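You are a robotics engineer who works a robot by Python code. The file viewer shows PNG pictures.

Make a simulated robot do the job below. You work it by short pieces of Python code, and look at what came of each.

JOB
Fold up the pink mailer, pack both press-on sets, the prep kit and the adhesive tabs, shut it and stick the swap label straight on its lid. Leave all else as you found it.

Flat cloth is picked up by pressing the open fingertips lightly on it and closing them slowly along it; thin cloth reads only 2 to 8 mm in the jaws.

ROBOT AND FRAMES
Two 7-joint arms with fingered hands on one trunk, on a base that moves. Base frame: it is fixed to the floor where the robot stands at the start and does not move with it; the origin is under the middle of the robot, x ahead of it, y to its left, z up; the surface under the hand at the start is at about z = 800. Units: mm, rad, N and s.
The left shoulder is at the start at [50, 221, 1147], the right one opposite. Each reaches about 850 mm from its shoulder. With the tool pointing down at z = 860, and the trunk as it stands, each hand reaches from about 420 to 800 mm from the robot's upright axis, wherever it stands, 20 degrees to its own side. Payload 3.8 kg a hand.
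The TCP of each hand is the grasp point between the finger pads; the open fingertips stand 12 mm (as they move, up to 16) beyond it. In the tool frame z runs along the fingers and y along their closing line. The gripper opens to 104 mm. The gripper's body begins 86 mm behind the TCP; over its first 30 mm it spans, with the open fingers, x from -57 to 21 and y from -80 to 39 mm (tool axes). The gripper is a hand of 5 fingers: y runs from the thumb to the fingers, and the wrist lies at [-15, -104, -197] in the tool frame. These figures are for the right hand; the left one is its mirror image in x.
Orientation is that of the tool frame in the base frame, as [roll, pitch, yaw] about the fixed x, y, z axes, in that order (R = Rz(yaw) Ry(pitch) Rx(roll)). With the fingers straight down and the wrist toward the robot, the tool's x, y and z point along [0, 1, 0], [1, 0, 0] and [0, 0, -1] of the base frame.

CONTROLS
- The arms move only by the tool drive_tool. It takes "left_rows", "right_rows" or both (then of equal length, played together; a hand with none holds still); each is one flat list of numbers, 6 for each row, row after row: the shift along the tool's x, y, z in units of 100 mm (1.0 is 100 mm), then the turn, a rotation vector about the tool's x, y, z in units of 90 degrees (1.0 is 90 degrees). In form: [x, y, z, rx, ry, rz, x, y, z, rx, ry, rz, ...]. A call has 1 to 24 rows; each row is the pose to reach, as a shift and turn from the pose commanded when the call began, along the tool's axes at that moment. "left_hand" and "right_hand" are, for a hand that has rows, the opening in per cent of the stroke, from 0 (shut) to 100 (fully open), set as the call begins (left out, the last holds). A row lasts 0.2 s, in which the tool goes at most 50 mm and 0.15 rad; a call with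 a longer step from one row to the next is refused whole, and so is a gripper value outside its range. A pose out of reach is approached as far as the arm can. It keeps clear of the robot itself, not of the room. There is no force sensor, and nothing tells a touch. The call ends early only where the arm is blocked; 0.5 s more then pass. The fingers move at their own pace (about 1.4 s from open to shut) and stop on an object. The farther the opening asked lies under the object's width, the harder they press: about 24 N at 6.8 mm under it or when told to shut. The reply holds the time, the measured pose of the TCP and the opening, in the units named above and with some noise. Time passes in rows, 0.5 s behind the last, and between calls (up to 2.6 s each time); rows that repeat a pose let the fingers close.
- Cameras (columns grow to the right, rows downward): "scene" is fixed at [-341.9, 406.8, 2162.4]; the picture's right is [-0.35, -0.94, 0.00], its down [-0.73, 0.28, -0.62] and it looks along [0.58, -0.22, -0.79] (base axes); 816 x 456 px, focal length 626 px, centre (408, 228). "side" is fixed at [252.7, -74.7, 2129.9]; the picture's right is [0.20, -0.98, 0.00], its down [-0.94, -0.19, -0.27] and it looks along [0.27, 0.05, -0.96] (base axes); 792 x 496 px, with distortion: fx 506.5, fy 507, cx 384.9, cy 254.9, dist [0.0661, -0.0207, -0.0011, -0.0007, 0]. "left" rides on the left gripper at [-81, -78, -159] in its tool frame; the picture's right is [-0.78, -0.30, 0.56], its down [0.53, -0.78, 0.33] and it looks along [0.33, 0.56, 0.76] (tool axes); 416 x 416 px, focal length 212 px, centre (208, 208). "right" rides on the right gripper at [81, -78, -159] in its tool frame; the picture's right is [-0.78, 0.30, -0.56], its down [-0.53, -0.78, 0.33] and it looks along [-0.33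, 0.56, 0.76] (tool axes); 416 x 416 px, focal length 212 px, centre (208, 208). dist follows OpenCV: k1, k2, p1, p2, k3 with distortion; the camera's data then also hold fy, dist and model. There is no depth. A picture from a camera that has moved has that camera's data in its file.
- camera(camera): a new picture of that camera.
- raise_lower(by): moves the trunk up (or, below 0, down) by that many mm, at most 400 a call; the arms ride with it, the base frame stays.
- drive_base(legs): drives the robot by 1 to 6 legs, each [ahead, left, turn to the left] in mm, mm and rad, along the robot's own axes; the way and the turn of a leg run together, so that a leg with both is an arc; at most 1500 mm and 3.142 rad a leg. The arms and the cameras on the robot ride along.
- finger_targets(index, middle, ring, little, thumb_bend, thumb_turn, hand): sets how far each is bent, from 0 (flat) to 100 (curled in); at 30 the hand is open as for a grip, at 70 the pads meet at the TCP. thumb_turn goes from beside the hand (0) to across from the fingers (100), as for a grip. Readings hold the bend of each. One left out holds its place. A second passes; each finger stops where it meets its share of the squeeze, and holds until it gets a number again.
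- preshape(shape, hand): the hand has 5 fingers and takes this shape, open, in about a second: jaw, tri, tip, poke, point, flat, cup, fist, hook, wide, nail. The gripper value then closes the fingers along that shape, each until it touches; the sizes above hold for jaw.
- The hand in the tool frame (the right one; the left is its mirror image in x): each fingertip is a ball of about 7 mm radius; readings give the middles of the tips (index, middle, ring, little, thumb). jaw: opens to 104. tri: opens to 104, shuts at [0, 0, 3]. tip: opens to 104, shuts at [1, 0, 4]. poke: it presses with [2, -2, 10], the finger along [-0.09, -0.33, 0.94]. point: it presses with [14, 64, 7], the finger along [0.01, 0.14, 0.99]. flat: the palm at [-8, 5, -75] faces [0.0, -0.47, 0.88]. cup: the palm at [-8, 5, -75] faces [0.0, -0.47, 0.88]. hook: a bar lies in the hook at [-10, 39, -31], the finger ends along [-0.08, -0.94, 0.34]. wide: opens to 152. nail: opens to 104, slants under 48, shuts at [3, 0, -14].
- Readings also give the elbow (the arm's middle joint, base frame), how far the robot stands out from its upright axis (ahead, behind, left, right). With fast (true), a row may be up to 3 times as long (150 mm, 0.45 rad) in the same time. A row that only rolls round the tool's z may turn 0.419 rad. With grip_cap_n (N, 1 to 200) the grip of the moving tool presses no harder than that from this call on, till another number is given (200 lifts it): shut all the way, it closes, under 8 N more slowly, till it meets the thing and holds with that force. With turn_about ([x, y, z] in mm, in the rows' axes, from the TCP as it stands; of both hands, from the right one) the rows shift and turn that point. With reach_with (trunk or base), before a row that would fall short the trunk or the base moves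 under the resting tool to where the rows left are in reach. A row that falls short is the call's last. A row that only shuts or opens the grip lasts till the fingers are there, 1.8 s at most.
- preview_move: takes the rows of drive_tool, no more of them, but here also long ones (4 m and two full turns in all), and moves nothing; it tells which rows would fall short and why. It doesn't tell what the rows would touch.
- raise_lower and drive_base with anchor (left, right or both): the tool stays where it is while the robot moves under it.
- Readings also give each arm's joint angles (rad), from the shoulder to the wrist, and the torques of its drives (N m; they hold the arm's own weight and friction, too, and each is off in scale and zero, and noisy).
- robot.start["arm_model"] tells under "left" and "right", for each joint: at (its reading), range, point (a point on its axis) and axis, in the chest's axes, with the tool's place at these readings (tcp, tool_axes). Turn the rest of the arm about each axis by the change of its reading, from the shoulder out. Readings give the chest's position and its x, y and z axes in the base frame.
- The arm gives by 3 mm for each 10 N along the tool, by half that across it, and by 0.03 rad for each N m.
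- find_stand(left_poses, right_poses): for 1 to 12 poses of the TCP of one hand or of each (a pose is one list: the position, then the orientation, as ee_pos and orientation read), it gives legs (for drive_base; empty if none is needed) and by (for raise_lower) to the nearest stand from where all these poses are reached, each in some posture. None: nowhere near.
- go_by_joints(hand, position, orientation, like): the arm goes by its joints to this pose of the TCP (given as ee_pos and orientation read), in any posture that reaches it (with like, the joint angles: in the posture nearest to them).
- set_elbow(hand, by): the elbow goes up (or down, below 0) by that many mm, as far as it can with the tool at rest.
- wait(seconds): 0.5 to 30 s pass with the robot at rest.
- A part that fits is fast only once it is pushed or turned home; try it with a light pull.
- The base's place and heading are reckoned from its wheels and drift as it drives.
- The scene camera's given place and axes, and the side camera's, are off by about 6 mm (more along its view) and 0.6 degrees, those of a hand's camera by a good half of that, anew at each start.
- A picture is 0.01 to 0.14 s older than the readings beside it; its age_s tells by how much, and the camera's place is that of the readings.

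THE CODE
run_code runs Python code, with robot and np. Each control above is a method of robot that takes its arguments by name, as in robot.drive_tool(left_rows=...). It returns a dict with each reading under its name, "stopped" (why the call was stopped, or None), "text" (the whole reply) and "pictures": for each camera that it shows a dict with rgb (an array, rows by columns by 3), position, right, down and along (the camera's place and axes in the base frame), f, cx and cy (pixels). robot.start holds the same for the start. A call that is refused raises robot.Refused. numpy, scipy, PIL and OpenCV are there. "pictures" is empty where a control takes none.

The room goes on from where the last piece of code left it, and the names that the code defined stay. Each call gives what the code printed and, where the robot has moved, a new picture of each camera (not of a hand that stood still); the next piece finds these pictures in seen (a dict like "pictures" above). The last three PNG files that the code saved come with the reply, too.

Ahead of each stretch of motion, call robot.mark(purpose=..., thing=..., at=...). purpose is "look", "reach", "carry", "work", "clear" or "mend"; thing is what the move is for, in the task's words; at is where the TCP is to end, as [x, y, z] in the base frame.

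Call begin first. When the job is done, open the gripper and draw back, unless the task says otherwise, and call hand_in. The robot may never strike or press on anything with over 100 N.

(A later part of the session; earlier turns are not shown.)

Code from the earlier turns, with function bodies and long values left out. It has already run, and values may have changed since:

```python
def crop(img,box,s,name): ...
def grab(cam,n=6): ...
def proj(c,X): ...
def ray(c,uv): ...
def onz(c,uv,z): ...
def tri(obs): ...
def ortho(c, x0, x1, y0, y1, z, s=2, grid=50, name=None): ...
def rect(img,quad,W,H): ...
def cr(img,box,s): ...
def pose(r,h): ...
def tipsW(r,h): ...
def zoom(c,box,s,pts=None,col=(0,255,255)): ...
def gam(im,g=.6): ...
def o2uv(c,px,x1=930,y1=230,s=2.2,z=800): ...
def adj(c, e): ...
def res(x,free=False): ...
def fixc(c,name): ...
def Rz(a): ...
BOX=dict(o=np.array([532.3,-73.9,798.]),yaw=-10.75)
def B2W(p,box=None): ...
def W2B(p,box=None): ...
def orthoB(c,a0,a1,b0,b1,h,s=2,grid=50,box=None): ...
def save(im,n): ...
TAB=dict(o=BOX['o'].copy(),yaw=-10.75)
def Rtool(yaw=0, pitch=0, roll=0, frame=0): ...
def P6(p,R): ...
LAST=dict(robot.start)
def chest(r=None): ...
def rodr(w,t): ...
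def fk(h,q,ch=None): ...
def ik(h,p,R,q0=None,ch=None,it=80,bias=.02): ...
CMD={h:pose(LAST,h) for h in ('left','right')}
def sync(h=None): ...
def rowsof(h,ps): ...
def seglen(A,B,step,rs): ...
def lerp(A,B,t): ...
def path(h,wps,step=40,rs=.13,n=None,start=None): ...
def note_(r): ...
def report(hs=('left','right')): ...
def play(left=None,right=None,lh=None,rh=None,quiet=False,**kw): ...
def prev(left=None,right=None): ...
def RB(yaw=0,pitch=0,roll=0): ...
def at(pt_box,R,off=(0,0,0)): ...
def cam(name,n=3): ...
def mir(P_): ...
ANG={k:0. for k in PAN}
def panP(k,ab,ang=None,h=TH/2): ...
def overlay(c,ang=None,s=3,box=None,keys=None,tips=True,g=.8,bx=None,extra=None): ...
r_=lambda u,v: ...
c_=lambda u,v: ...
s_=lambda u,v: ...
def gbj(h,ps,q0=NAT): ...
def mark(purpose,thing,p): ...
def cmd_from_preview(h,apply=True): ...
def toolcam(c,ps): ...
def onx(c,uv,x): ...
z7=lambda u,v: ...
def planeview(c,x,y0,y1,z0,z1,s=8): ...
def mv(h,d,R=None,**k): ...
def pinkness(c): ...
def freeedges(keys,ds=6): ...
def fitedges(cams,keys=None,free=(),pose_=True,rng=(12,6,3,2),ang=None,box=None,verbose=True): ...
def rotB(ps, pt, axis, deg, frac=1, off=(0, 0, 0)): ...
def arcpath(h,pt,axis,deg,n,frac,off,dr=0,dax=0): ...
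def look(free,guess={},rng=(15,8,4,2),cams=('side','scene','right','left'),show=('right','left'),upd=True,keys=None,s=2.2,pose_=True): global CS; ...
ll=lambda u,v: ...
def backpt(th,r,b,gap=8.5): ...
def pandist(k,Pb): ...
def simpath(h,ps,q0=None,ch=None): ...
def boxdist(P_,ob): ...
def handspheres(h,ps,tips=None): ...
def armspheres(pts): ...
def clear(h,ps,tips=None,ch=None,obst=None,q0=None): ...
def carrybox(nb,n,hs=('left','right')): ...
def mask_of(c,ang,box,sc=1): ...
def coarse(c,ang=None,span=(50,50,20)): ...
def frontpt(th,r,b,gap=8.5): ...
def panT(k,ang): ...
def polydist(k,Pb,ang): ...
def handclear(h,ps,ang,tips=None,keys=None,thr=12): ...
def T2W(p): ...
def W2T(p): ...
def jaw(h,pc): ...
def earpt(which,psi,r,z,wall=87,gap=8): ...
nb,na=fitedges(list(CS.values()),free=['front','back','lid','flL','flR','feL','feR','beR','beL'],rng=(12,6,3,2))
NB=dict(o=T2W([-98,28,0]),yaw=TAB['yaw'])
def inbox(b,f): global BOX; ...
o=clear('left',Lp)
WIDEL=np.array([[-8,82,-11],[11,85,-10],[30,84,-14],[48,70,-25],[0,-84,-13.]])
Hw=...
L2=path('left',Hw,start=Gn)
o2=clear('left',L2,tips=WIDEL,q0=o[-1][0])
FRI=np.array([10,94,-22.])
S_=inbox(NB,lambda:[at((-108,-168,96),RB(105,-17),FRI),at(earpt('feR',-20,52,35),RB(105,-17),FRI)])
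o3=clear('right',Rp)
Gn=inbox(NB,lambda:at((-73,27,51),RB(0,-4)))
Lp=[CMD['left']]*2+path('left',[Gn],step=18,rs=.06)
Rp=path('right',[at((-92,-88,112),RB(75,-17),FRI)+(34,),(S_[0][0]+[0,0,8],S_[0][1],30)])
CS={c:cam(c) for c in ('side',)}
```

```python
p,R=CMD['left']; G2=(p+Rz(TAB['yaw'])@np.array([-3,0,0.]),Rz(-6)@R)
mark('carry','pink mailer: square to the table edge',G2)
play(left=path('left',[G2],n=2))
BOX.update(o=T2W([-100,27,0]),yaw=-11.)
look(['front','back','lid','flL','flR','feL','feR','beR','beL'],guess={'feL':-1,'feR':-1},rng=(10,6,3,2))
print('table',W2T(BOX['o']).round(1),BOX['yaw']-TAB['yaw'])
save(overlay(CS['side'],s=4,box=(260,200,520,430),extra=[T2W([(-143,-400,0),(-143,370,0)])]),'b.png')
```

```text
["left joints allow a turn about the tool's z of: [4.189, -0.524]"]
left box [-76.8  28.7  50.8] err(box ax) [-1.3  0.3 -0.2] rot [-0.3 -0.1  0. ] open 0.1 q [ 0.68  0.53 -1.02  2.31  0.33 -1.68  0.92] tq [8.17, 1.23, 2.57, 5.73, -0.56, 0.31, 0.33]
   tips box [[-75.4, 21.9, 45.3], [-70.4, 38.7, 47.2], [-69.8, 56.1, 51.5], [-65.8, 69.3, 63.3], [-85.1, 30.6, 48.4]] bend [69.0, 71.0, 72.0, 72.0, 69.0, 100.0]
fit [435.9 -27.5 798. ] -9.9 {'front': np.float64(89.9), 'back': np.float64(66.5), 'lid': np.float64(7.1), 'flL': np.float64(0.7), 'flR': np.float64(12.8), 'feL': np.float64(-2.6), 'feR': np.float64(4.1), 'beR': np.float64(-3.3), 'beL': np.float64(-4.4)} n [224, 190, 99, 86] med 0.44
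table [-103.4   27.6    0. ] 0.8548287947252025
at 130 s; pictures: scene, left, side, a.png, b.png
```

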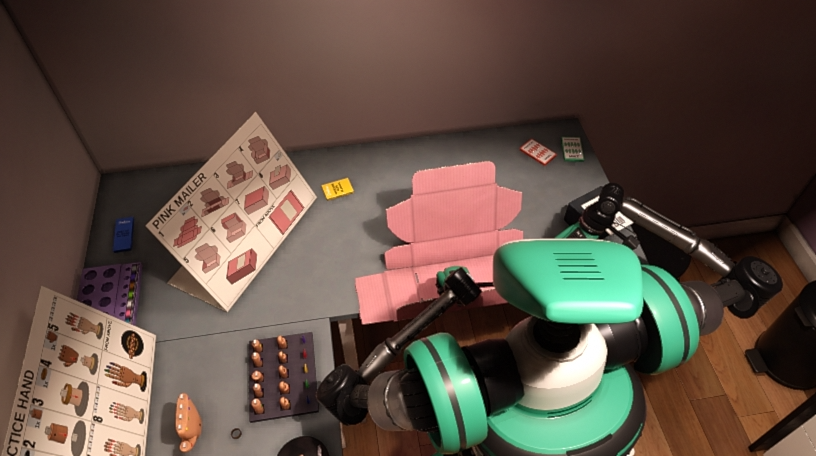

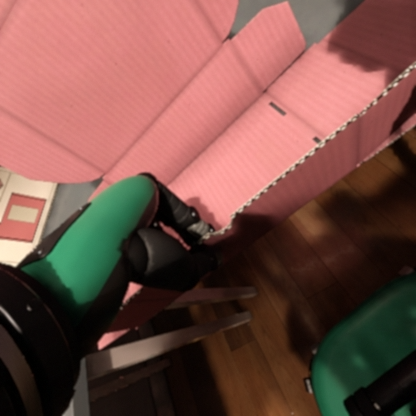

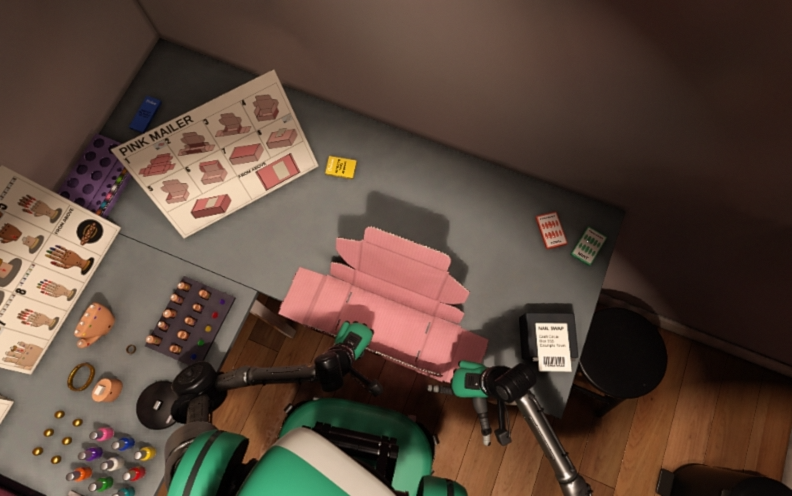

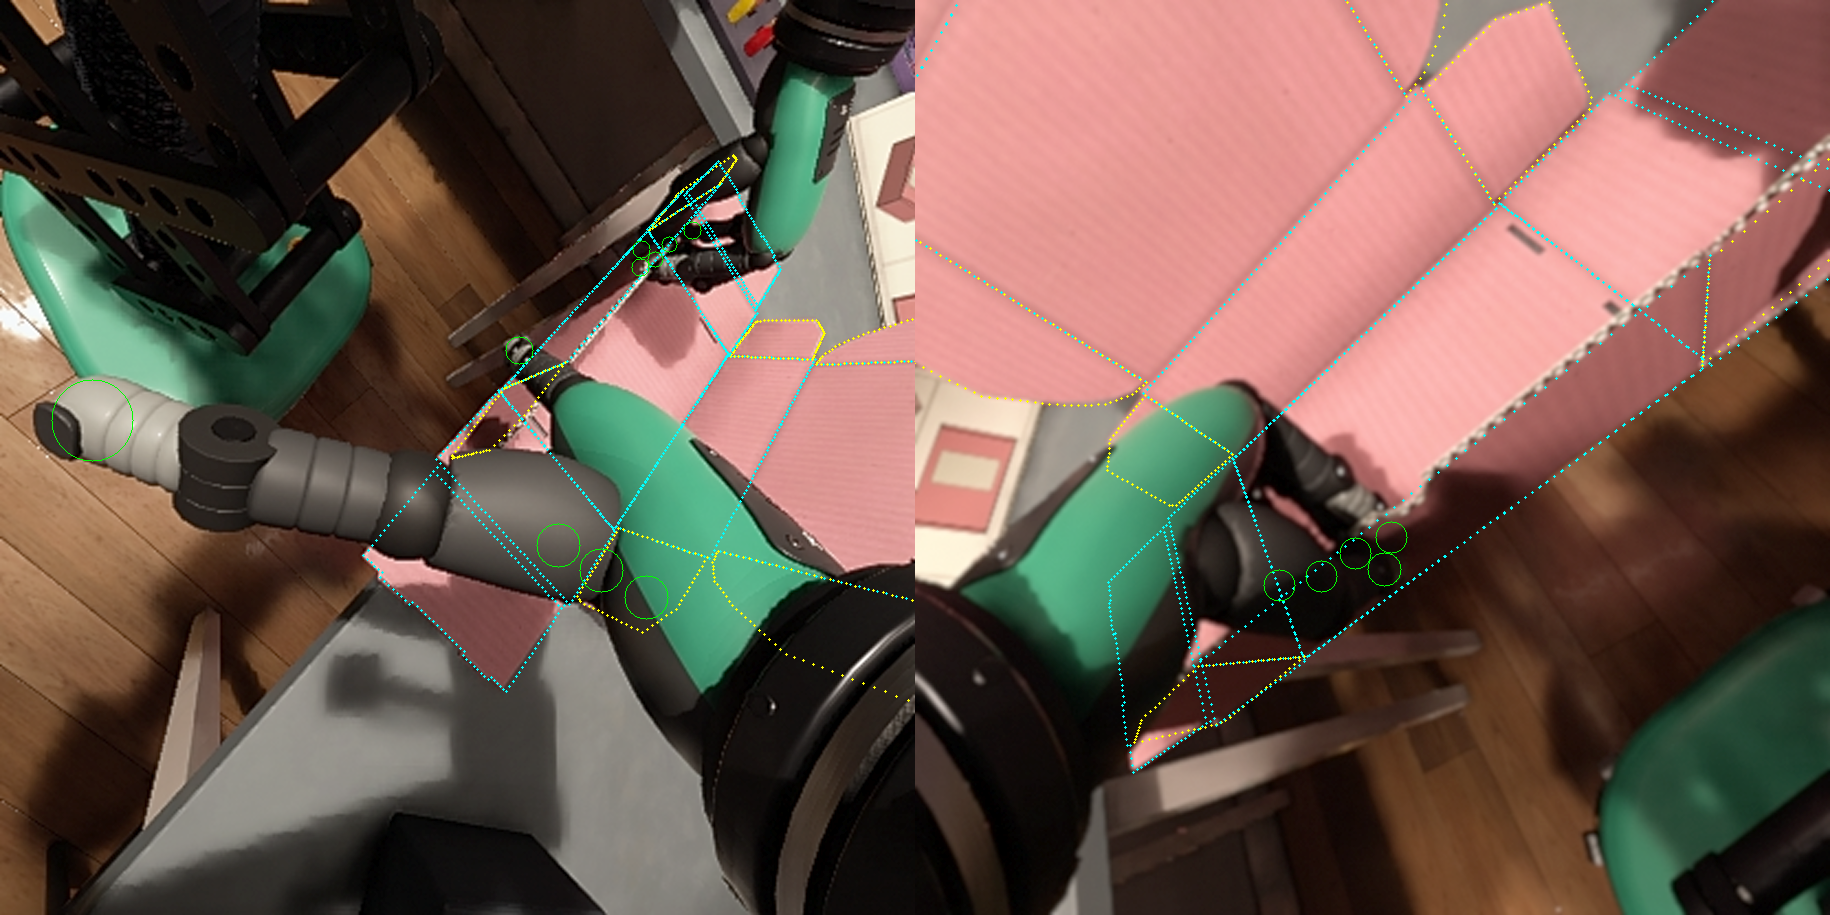

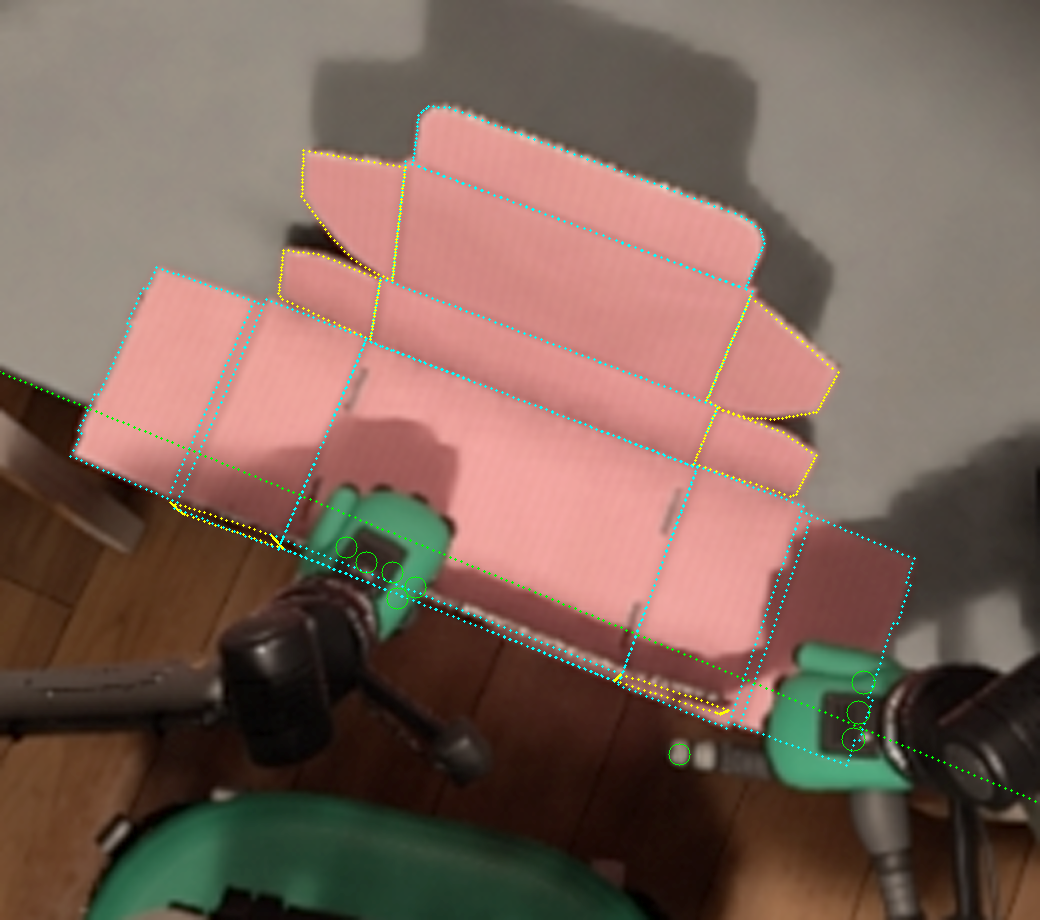

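```python
p,R=CMD['left']
Lp=[CMD['left']]*2+path('left',[(p+[0,0,45],R,25),at((-25,65,112),RB(-45,0))+(40,),at((8,80,55),RB(-87,0))+(40,)])
mark('reach','pink mailer: hold the base down',at((8,80,-2),RB(-87,0)))
play(left=Lp,lh=45)
note_(robot.preshape(shape='wide',hand='left')); print(LAST['left_fingertips'],LAST['left_bend'])
look(['front','back','lid','flL','flR','feL','feR','beR','beL'],guess={'front':85},rng=(10,6,3,2))
print('table',W2T(BOX['o']).round(1),BOX['yaw']-TAB['yaw']); report()
```

```text
["left joints allow a turn about the tool's z of: [2.443, -2.094]"]
left box [ 8.3 78.6 54.3] err(box ax) [ 0.3 -1.4 -0.7] rot [-0.4 -0.1  0. ] open 45.7 q [ 0.91  0.58 -0.81  1.72  1.44 -1.43 -0.87] tq [13.86, 1.92, 3.66, 5.24, 0.5, 0.26, 0.26]
   tips box [[3.2, 46.9, 50.3], [21.3, 48.8, 51.1], [38.5, 48.5, 55.3], [52.4, 48.3, 67.3], [6.8, 109.5, 50.9]] bend [52.0, 52.0, 52.0, 52.0, 52.0, 100.0]
[[-6.2, 81.2, -14.4], [12.1, 82.9, -12.1], [26.8, 78.4, -13.0], [45.4, 74.7, -35.1], [1.2, -82.0, -13.2]] [15.0, 17.0, 18.0, 3.0, 0.0, 100.0]
fit [440.7 -29.1 798. ] -10.15 {'front': np.float64(83.8), 'back': np.float64(66.4), 'lid': np.float64(9.3), 'flL': np.float64(4.4), 'flR': np.float64(12.1), 'feL': np.float64(-0.6), 'feR': np.float64(0.3), 'beR': np.float64(-2.1), 'beL': np.float64(-3.0)} n [192, 137, 89, 154] med 0.44
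table [-98.3  26.9   0. ] 0.6040205114010533
left box [ 3.1 79.7 54.3] err(box ax) [ 0.5 -1.  -0.7] rot [-0.4 -0.1  0. ] open 147.6 q [ 0.91  0.58 -0.81  1.72  1.44 -1.43 -0.87] tq [13.17, 2.76, 4.25, 5.19, 0.46, 0.44, 0.26]
   tips box [[1.5, -1.6, 69.2], [19.9, -2.3, 67.0], [34.3, 3.0, 67.9], [52.6, 7.9, 90.0], [-0.4, 161.7, 67.0]] bend [15.0, 17.0, 18.0, 3.0, 0.0, 100.0]
right box [ -78.4 -257.   110.4] err(box ax) [-2.6 -0.4 -0. ] rot [ 0.1 -0.1 -0.1] open 162.0 q [ 0.1   1.26  0.07  2.34  1.64 -1.59 -0.88] tq [5.45, 8.19, 7.13, 1.52, 0.47, 0.22, -0.04]
   tips box [[-110.9, -160.3, 106.3], [-71.5, -244.6, 167.2], [-57.2, -241.7, 173.0], [-41.3, -238.4, 177.9], [-173.5, -305.9, 189.4]] bend [0.0, 100.0, 100.0, 100.0, 9.0, 13.0]
at 136 s; pictures: scene, left, side, a.png
```

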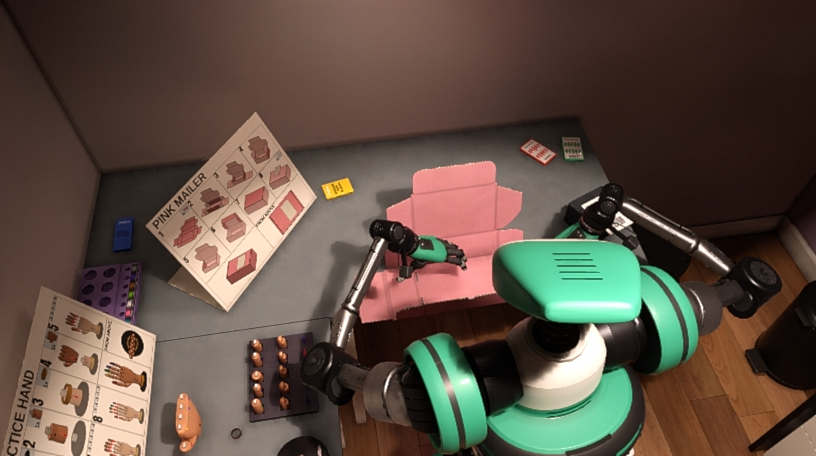

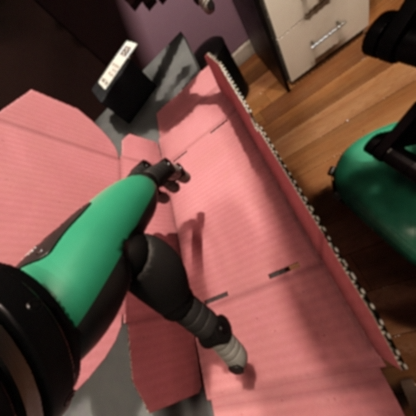

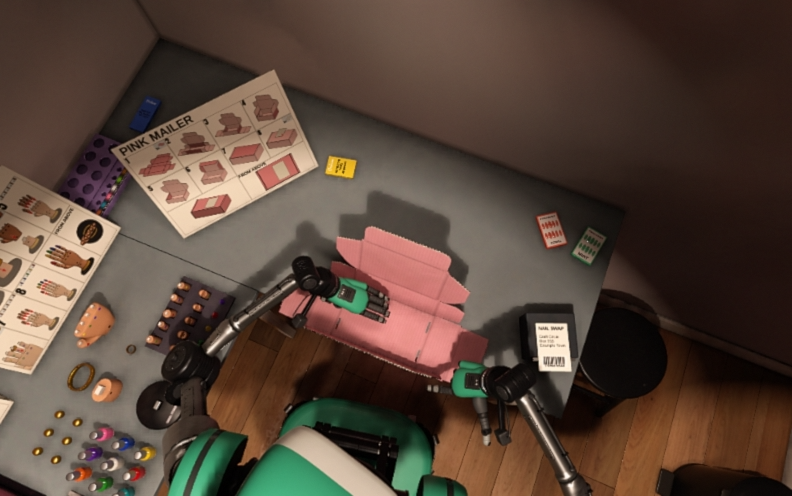

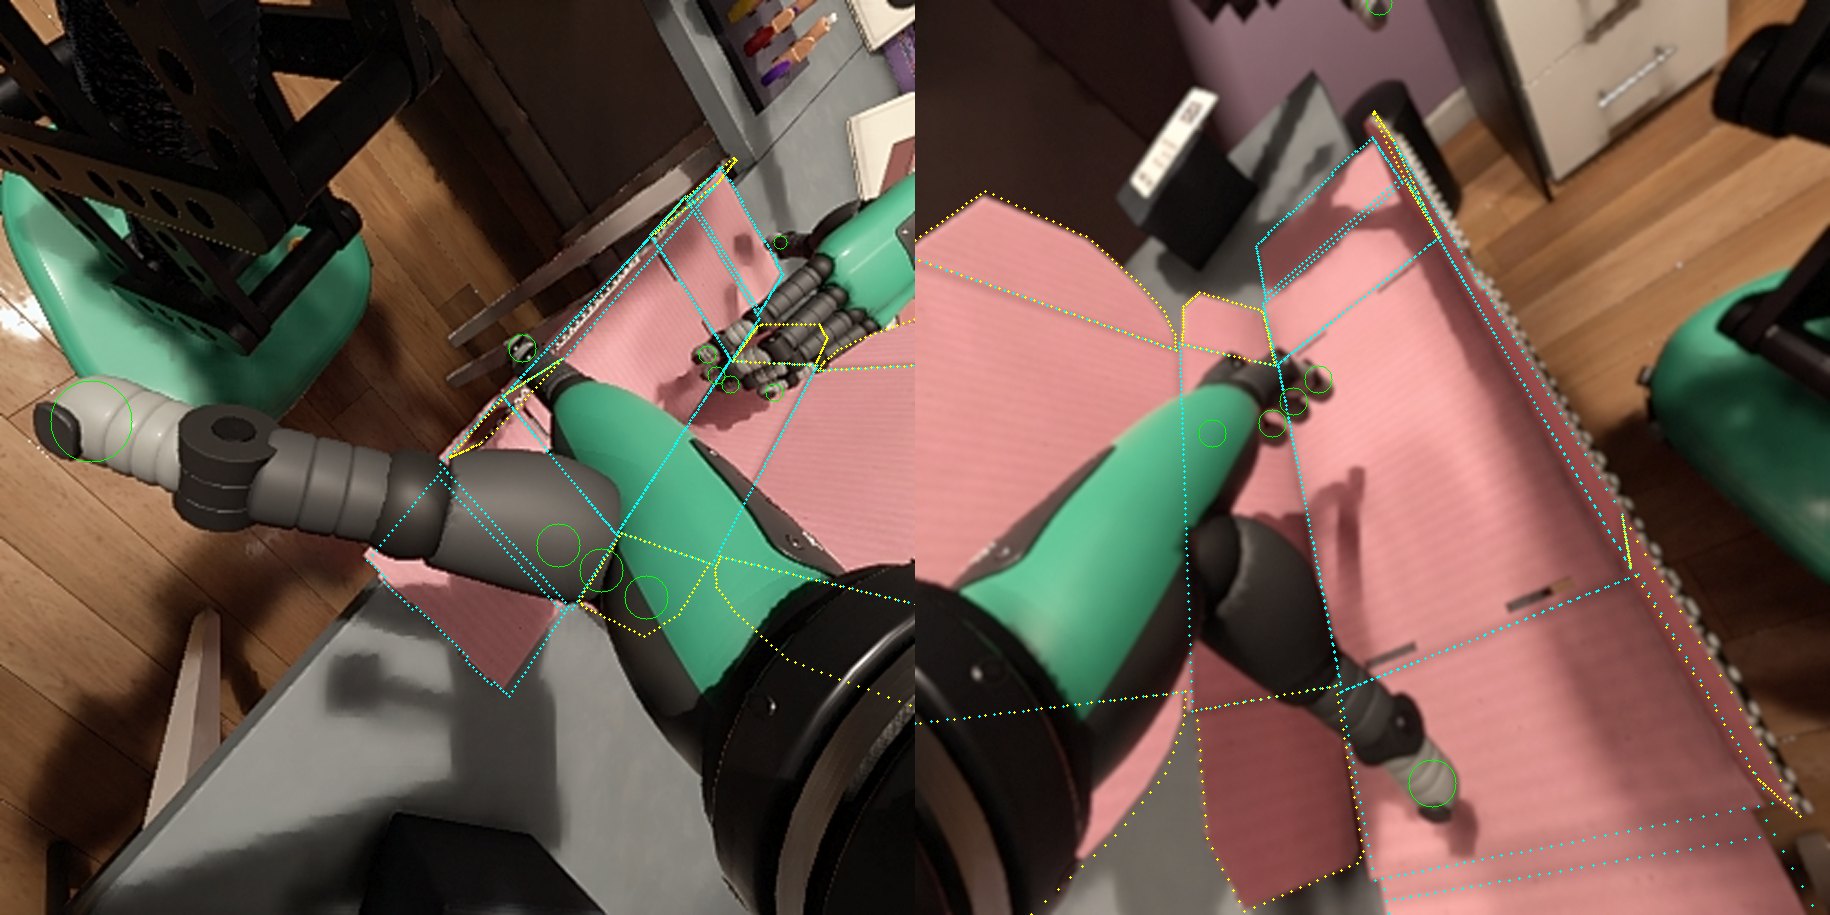

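```python
print(LAST['right_fingertips'])
FRI=np.array([8.4,97.,-25.])
Hp=at((5,80,-11.5),RB(-88,-1))
Lp=path('left',[at((5,80,4),RB(-88,-1))+(26,),Hp+(8,)])
RE=RB(100,-17)
Rp=path('right',[at(earpt('feR',-22,52,34,84),RE,FRI)+(20,)],n=len(Lp))+[at(earpt('feR',p_,52,32,88),RB(100-6*p_/150,-17),FRI) for p_ in range(-8,62,13)]
print(len(Lp),len(Rp))
mark('work','pink mailer: fold the front right ear in',Rp[-1])
play(left=Lp,right=Rp)
look(['front','back','lid','flL','flR','feL','feR','beR','beL'],guess={'feR':45,'front':90},rng=(12,6,3,2))
save(overlay(CS['side'],s=4,box=(260,200,520,430)),'b.png')
```

```text
[[7.6, 98.6, -25.6], [-9.8, -6.6, -57.3], [-24.4, -9.0, -62.6], [-40.6, -11.1, -67.1], [104.1, -45.8, -68.9]]
4 10
["left joints allow a turn about the tool's z of: [2.269, -2.793]", "right joints allow a turn about the tool's z of: [3.142, -2.793]"]
left box [ 6.9 80.8 -3.5] err(box ax) [1.9 0.8 8. ] rot [-2.1 -0.6  0.3] open 152.1 q [ 0.84  0.56 -0.85  1.62  1.4  -1.34 -1.  ] tq [5.17, 3.17, -2.51, 1.96, -1.07, -1.13, 0.3]
   tips box [[4.0, -1.8, 11.7], [20.7, -3.3, 12.7], [37.9, -1.2, 15.4], [55.6, 5.0, 36.8], [3.1, 164.7, 10.3]] bend [14.0, 15.0, 13.0, 0.0, 0.0, 100.0]
right box [ -14.8 -248.1   36.4] err(box ax) [-0.6  0.5 -0.1] rot [ 0.  -0.1  0.4] open 162.6 q [ 0.35  1.04 -0.28  2.06  1.37 -1.57 -0.93] tq [7.71, 7.21, 8.11, 3.11, 0.42, 0.49, -0.01]
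   tips box [[-38.6, -146.7, 34.4], [-6.7, -236.4, 93.1], [7.8, -235.0, 98.9], [23.9, -233.4, 103.9], [-114.7, -286.3, 115.5]] bend [0.0, 100.0, 100.0, 100.0, 9.0, 13.0]
fit [438.2 -28.8 798. ] -10.22 {'front': np.float64(91.0), 'back': np.float64(66.6), 'lid': np.float64(8.2), 'flL': np.float64(1.7), 'flR': np.float64(11.3), 'feL': np.float64(-0.0), 'feR': np.float64(57.6), 'beR': np.float64(-2.4), 'beL': np.float64(-5.1)} n [164, 150, 75, 80] med 0.39
at 139 s; pictures: scene, right, left, side, a.png, b.png
```

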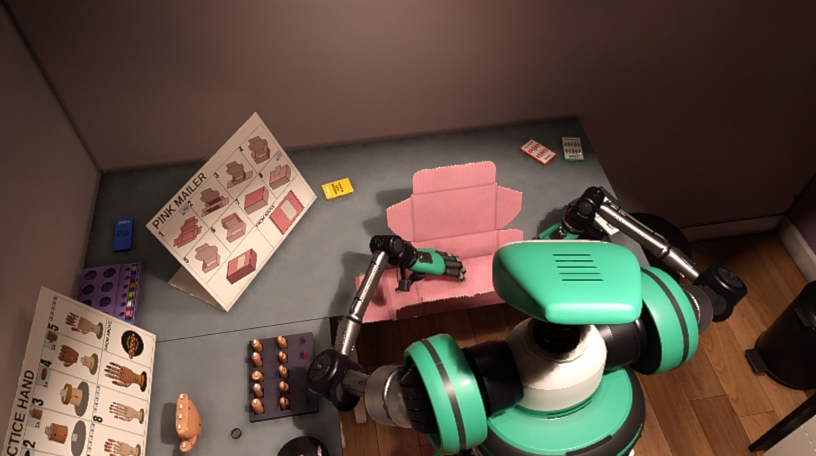

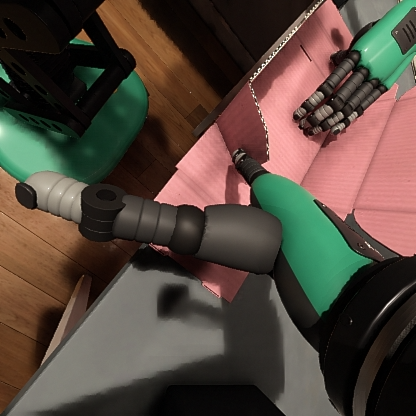

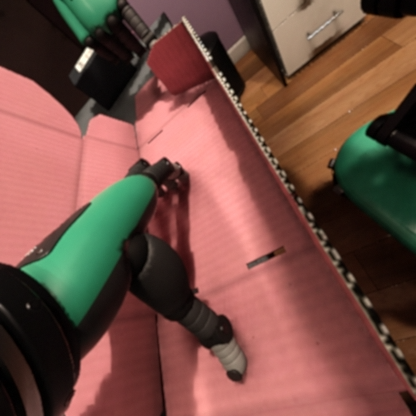

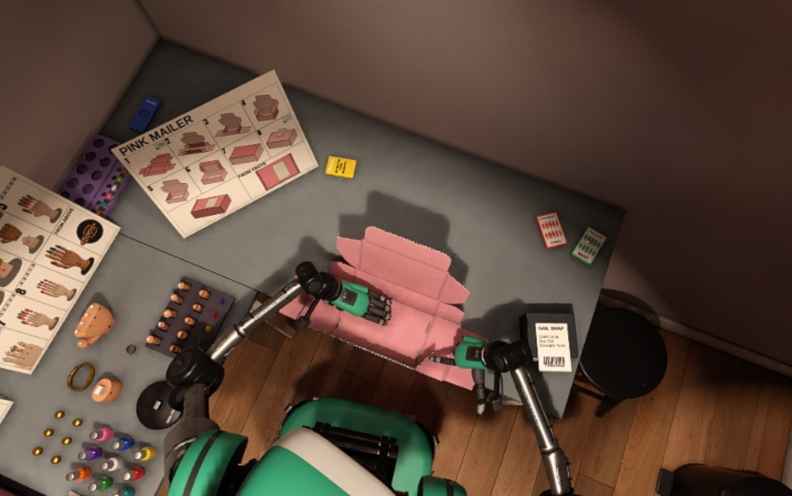

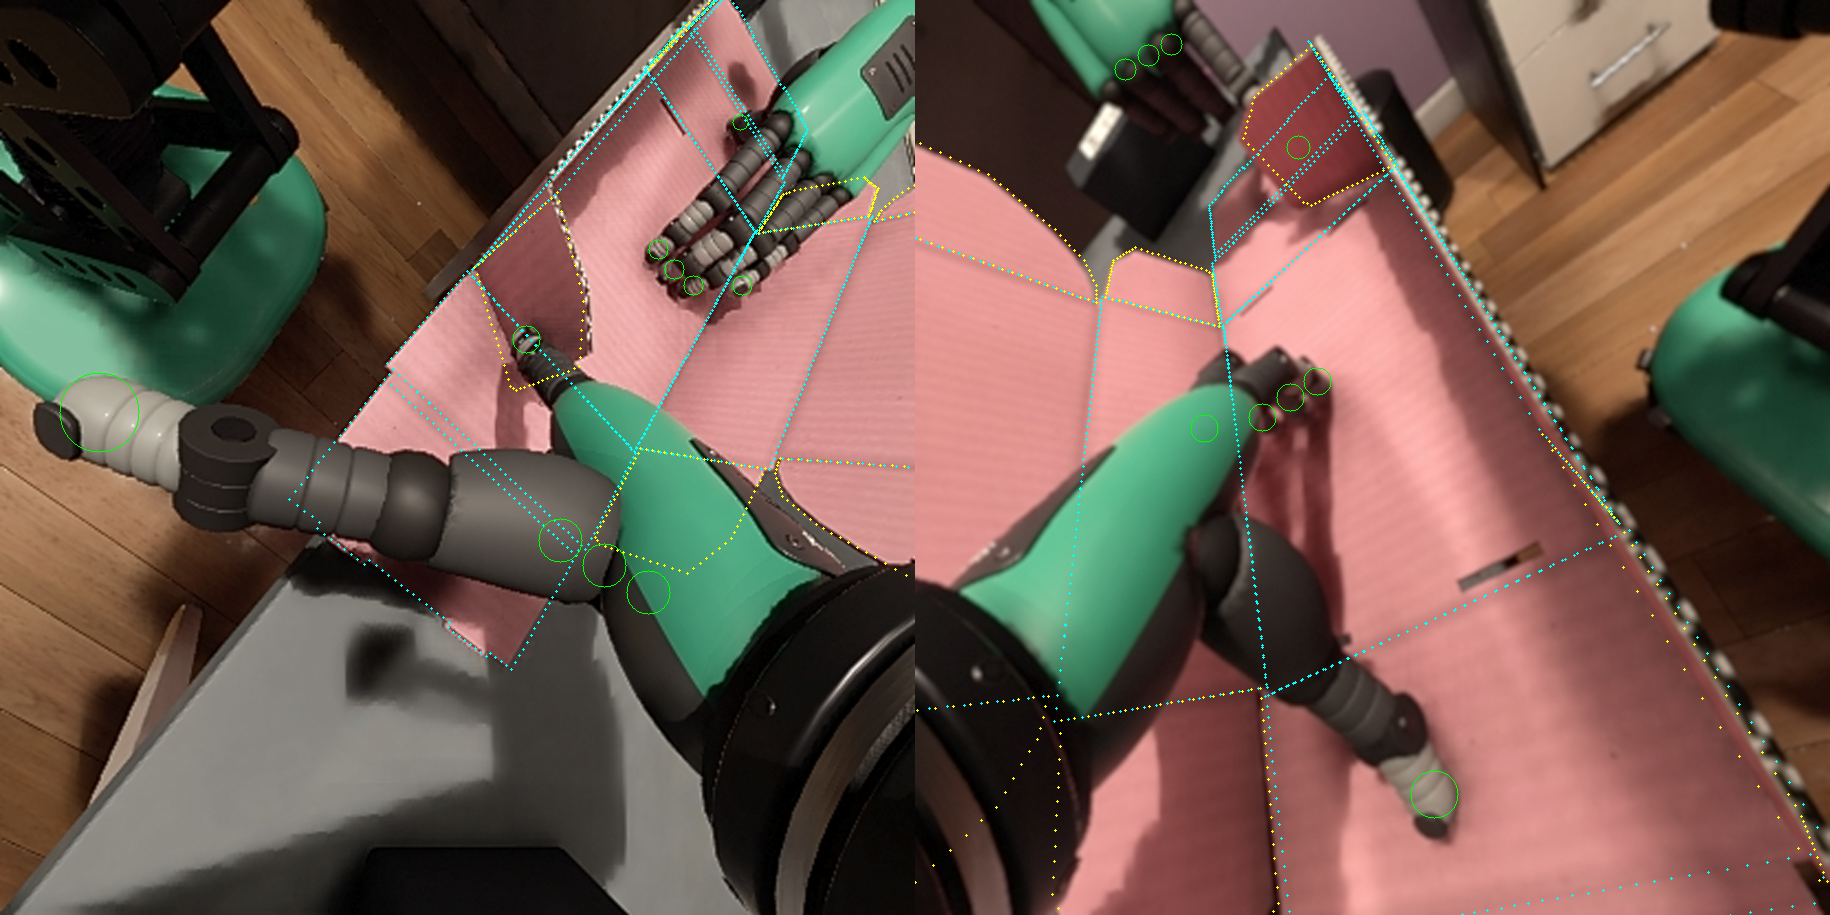

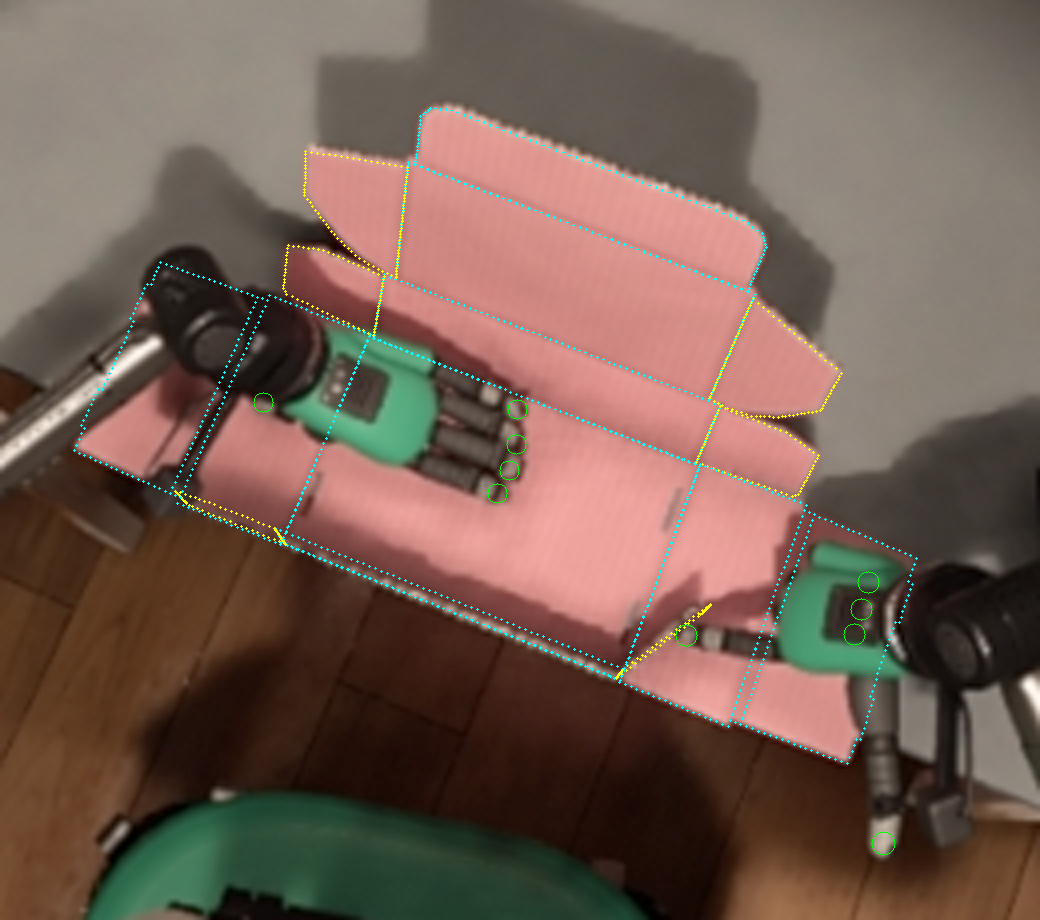

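```python
Rp=[at(earpt('feR',p_,52,32,88-max(0,p_-90)*.13),RB(100-6*p_/150,-17),FRI) for p_ in np.linspace(70,148,7)]
mark('work','pink mailer: crease the front right ear',Rp[-1])
play(right=Rp)
look(['front','back','lid','flL','flR','feL','feR','beR','beL'],guess={'feR':143,'front':80},rng=(12,6,3,2))
save(overlay(CS['side'],s=4,box=(260,200,520,430)),'b.png')
```

```text
["right joints allow a turn about the tool's z of: [2.618, -2.967]"]
right box [ -27.8 -175.2   38. ] err(box ax) [ 1.3 -0.3  1.5] rot [-0.4 -0.1  0.1] open 164.9 q [ 0.48  0.88 -0.46  2.14  1.22 -1.62 -0.68] tq [7.47, 4.57, 7.11, 3.44, 0.64, 0.35, -0.09]
   tips box [[-41.2, -69.6, 37.2], [-19.0, -163.7, 94.7], [-4.4, -163.4, 100.5], [11.8, -162.8, 105.5], [-130.2, -205.9, 117.1]] bend [0.0, 100.0, 100.0, 100.0, 9.0, 13.0]
fit [437.6 -28.2 798. ] -10.29 {'front': np.float64(79.7), 'back': np.float64(67.7), 'lid': np.float64(6.7), 'flL': np.float64(-0.6), 'flR': np.float64(9.7), 'feL': np.float64(-0.5), 'feR': np.float64(147.8), 'beR': np.float64(-7.0), 'beL': np.float64(-6.1)} n [199, 157, 108, 87] med 0.38
at 141 s; pictures: scene, right, side, a.png, b.png
```

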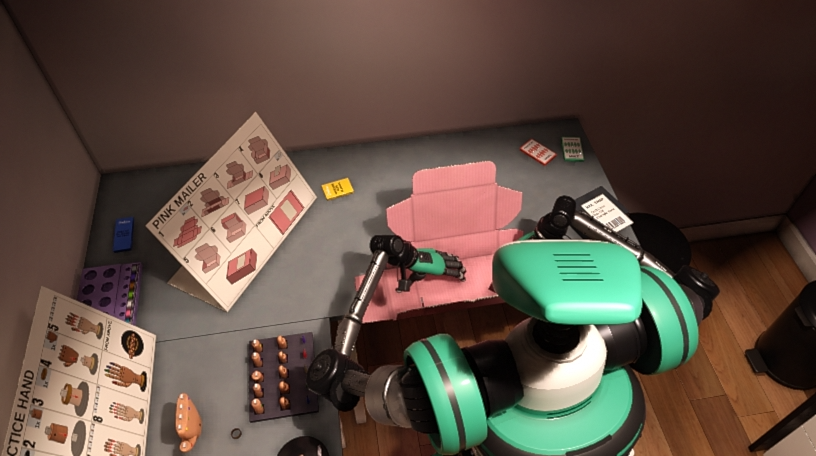

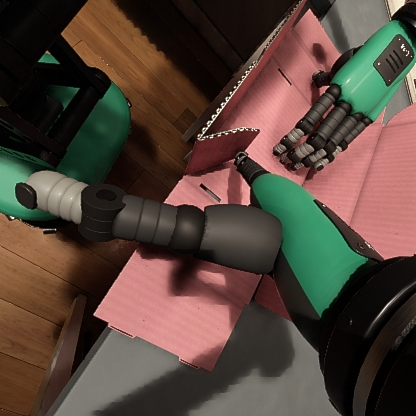

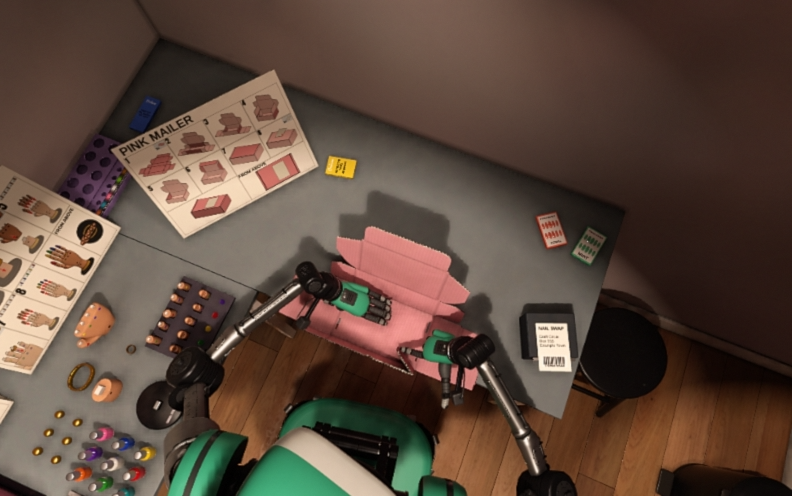

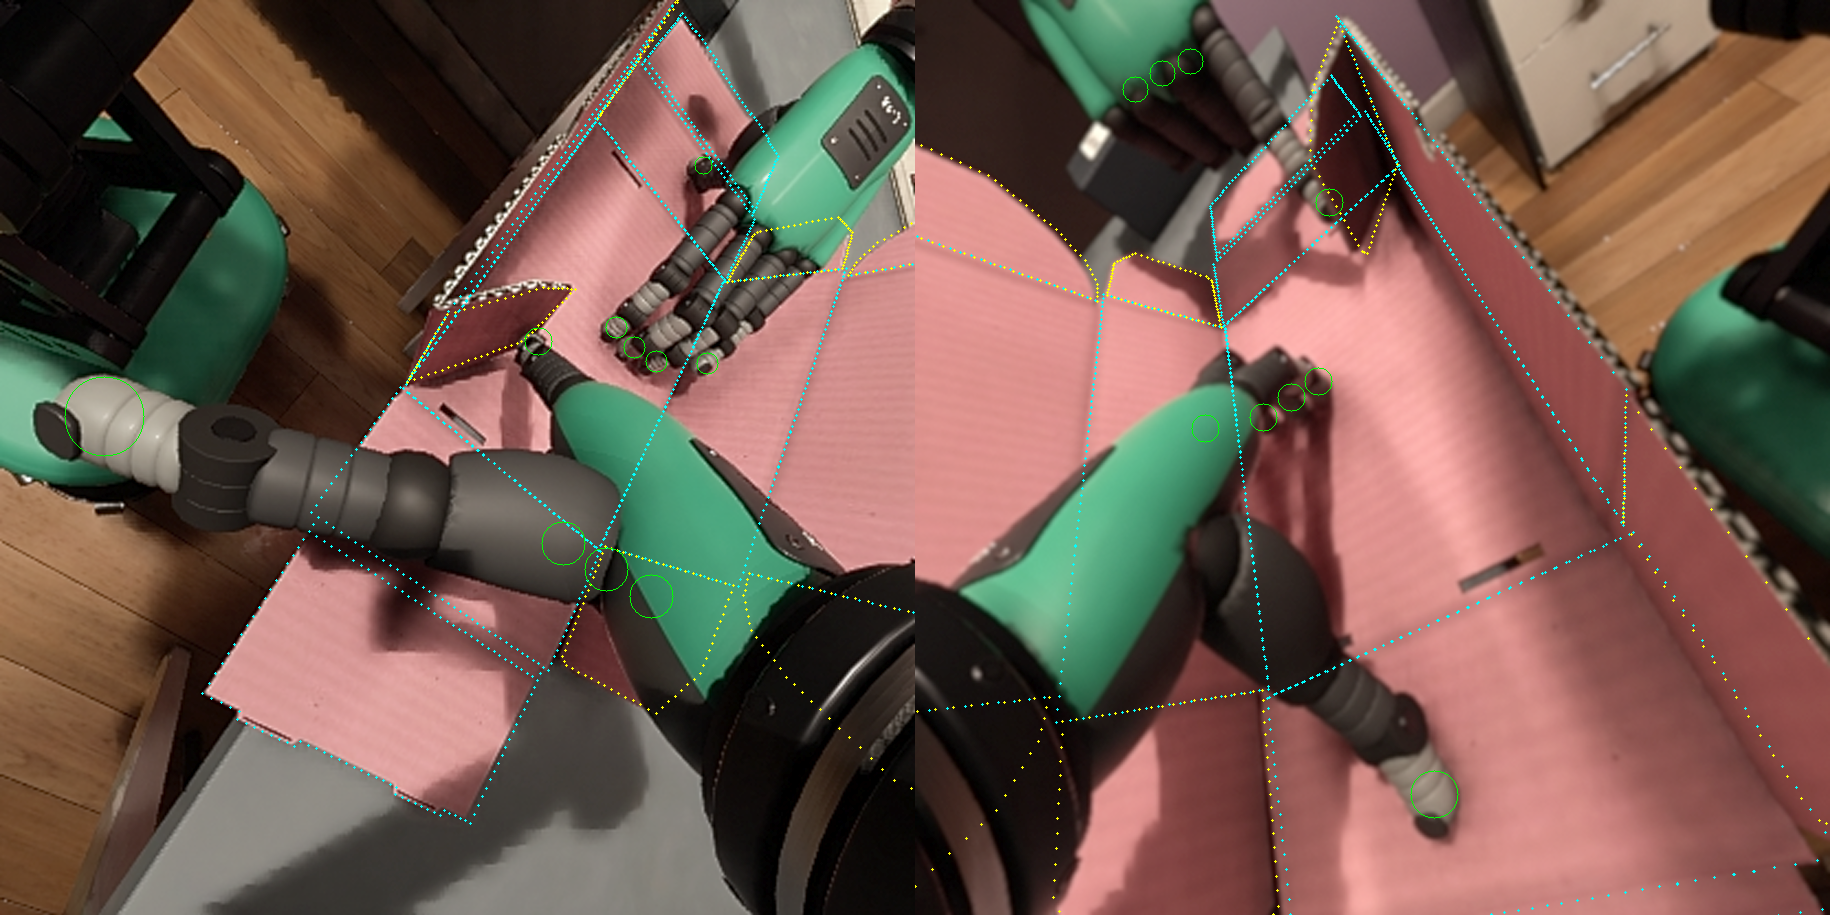

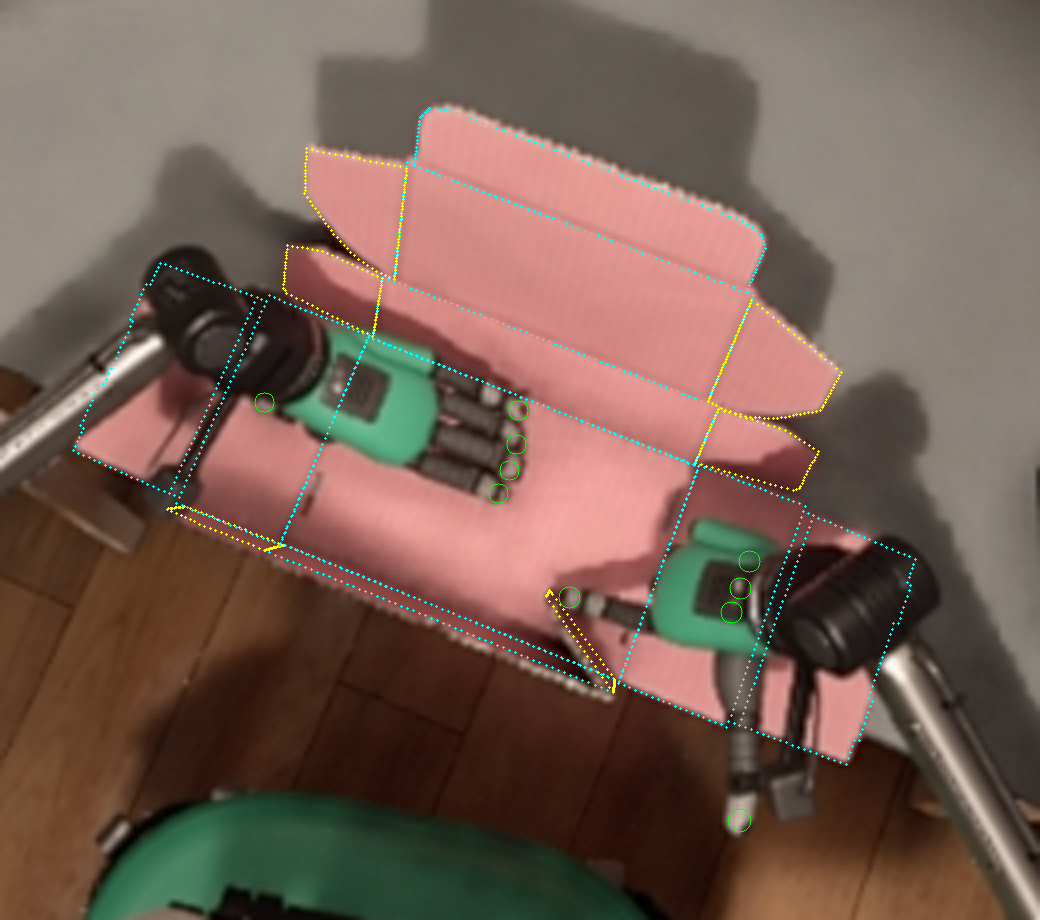

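```python
CURL=np.array(LAST['right_fingertips']); FRI=np.array([8.4,98.,-25.])
rel=[at(earpt('feR',p_,52,33,84),RB(95,-17),FRI)+(18,) for p_ in (130,110,90,72)]
go=[at((25,-195,40),RB(95,-17),FRI)+(40,),at((112,-202,40),RB(92,-17),FRI)+(40,),at(earpt('beR',-22,52,32,67),RB(90,-17),FRI)+(25,)]
Rp=path('right',rel+go)
def wallat(p_): return np.interp(p_,[-10,20,70,110,148],[67,80,82,72,62])
Ra=[at(earpt('beR',p_,52,31,wallat(p_)),RB(np.interp(p_,[0,148],[90,66]),-17),FRI) for p_ in np.linspace(-8,148,13)]
o=clear('right',Rp+Ra,tips=CURL)
print([handclear('right',P_,{**ANG,'feR':82,'front':82},CURL,thr=6) for P_ in Rp])
for P_,p_ in zip(Ra,np.linspace(-8,148,13)): print(round(p_),handclear('right',P_,{**ANG,'feR':82,'front':82,'beR':p_,'back':wallat(p_)},CURL,thr=10))
def handhand(Lps,Rps,tl=None,tr=None):
    m=1e9
    for A in Lps:
        CL,rL=handspheres('left',A,tl)
        for B in Rps:
            CR,rR=handspheres('right',B,tr); m=min(m,(np.linalg.norm(CR[:,None]-CL[None],axis=2)-rL[None]-rR[:,None]).min())
    return round(m)
print(handhand([CMD['left']],Rp+Ra))
```

```text
right n 23 ikerr 0.0 q [ 0.53  0.81 -0.45  2.04  1.05 -1.57 -0.27] elbow [ 153. -424.  962.] min elbow z 962 {('stand', 'hand'): (38, 7, 28)}
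[{'feR': (-7.2, 21)}, {'feR': (-9.7, 20)}, {'feR': (-4.8, 19)}, {'feR': (0.2, 18)}, {}, {}, {}, {'beR': (2.4, 18)}, {'beR': (5.5, 19)}, {'beR': (5.6, 20)}]
-8 {'beR': (-8.0, 19)}
5 {'beR': (-4.8, 19)}
18 {'beR': (-1.6, 19)}
31 {'beR': (-1.6, 18)}
44 {'beR': (-2.6, 18)}
57 {'beR': (-3.5, 18)}
70 {'beR': (-4.3, 18)}
83 {'beR': (-5.1, 18)}
96 {'beR': (-5.6, 18)}
109 {'beR': (-5.8, 18)}
122 {'beR': (-5.7, 18)}
135 {'beR': (-5.2, 18)}
148 {'beR': (-4.5, 18)}
59
at 141 s; pictures: none, as the robot has not moved
```

```python
note_(robot.wait(seconds=3))
go=[at((30,-205,40),RB(95,-17),FRI)+(40,),at((120,-208,40),RB(92,-17),FRI)+(36,),at(earpt('beR',-24,52,32,67),RB(90,-17),FRI)+(25,)]
Rp=path('right',rel+go)
mark('reach','pink mailer: back right ear',Rp[-1])
play(right=Rp)
look(['front','back','lid','flL','flR','feL','feR','beR','beL'],guess={'feR':82,'front':80},rng=(15,8,4,2))
save(overlay(CS['side'],s=4,box=(260,200,520,430)),'b.png')
```

```text
["right joints allow a turn about the tool's z of: [3.84, -2.094]"]
right box [ 127.3 -260.4   38.8] err(box ax) [0.7 0.4 2.1] rot [ 0.2 -0.   0.1] open 174.2 q [ 0.82  0.77 -0.48  1.47  1.23 -1.66 -1.07] tq [12.46, 5.45, 7.2, 3.75, 0.44, 0.24, -0.1]
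   tips box [[130.8, -139.3, 57.9], [137.1, -250.1, 95.6], [151.7, -250.9, 101.3], [167.9, -251.5, 106.2], [23.3, -284.4, 118.0]] bend [0.0, 100.0, 100.0, 100.0, 9.0, 13.0]
fit [438.1 -28.7 798. ] -9.97 {'front': np.float64(75.8), 'back': np.float64(66.1), 'lid': np.float64(8.8), 'flL': np.float64(1.5), 'flR': np.float64(12.2), 'feL': np.float64(-536.4), 'feR': np.float64(79.9), 'beR': np.float64(-3.8), 'beL': np.float64(-5.7)} n [199, 152, 61, 101] med 0.44
at 147 s; pictures: scene, right, side, a.png, b.png
```

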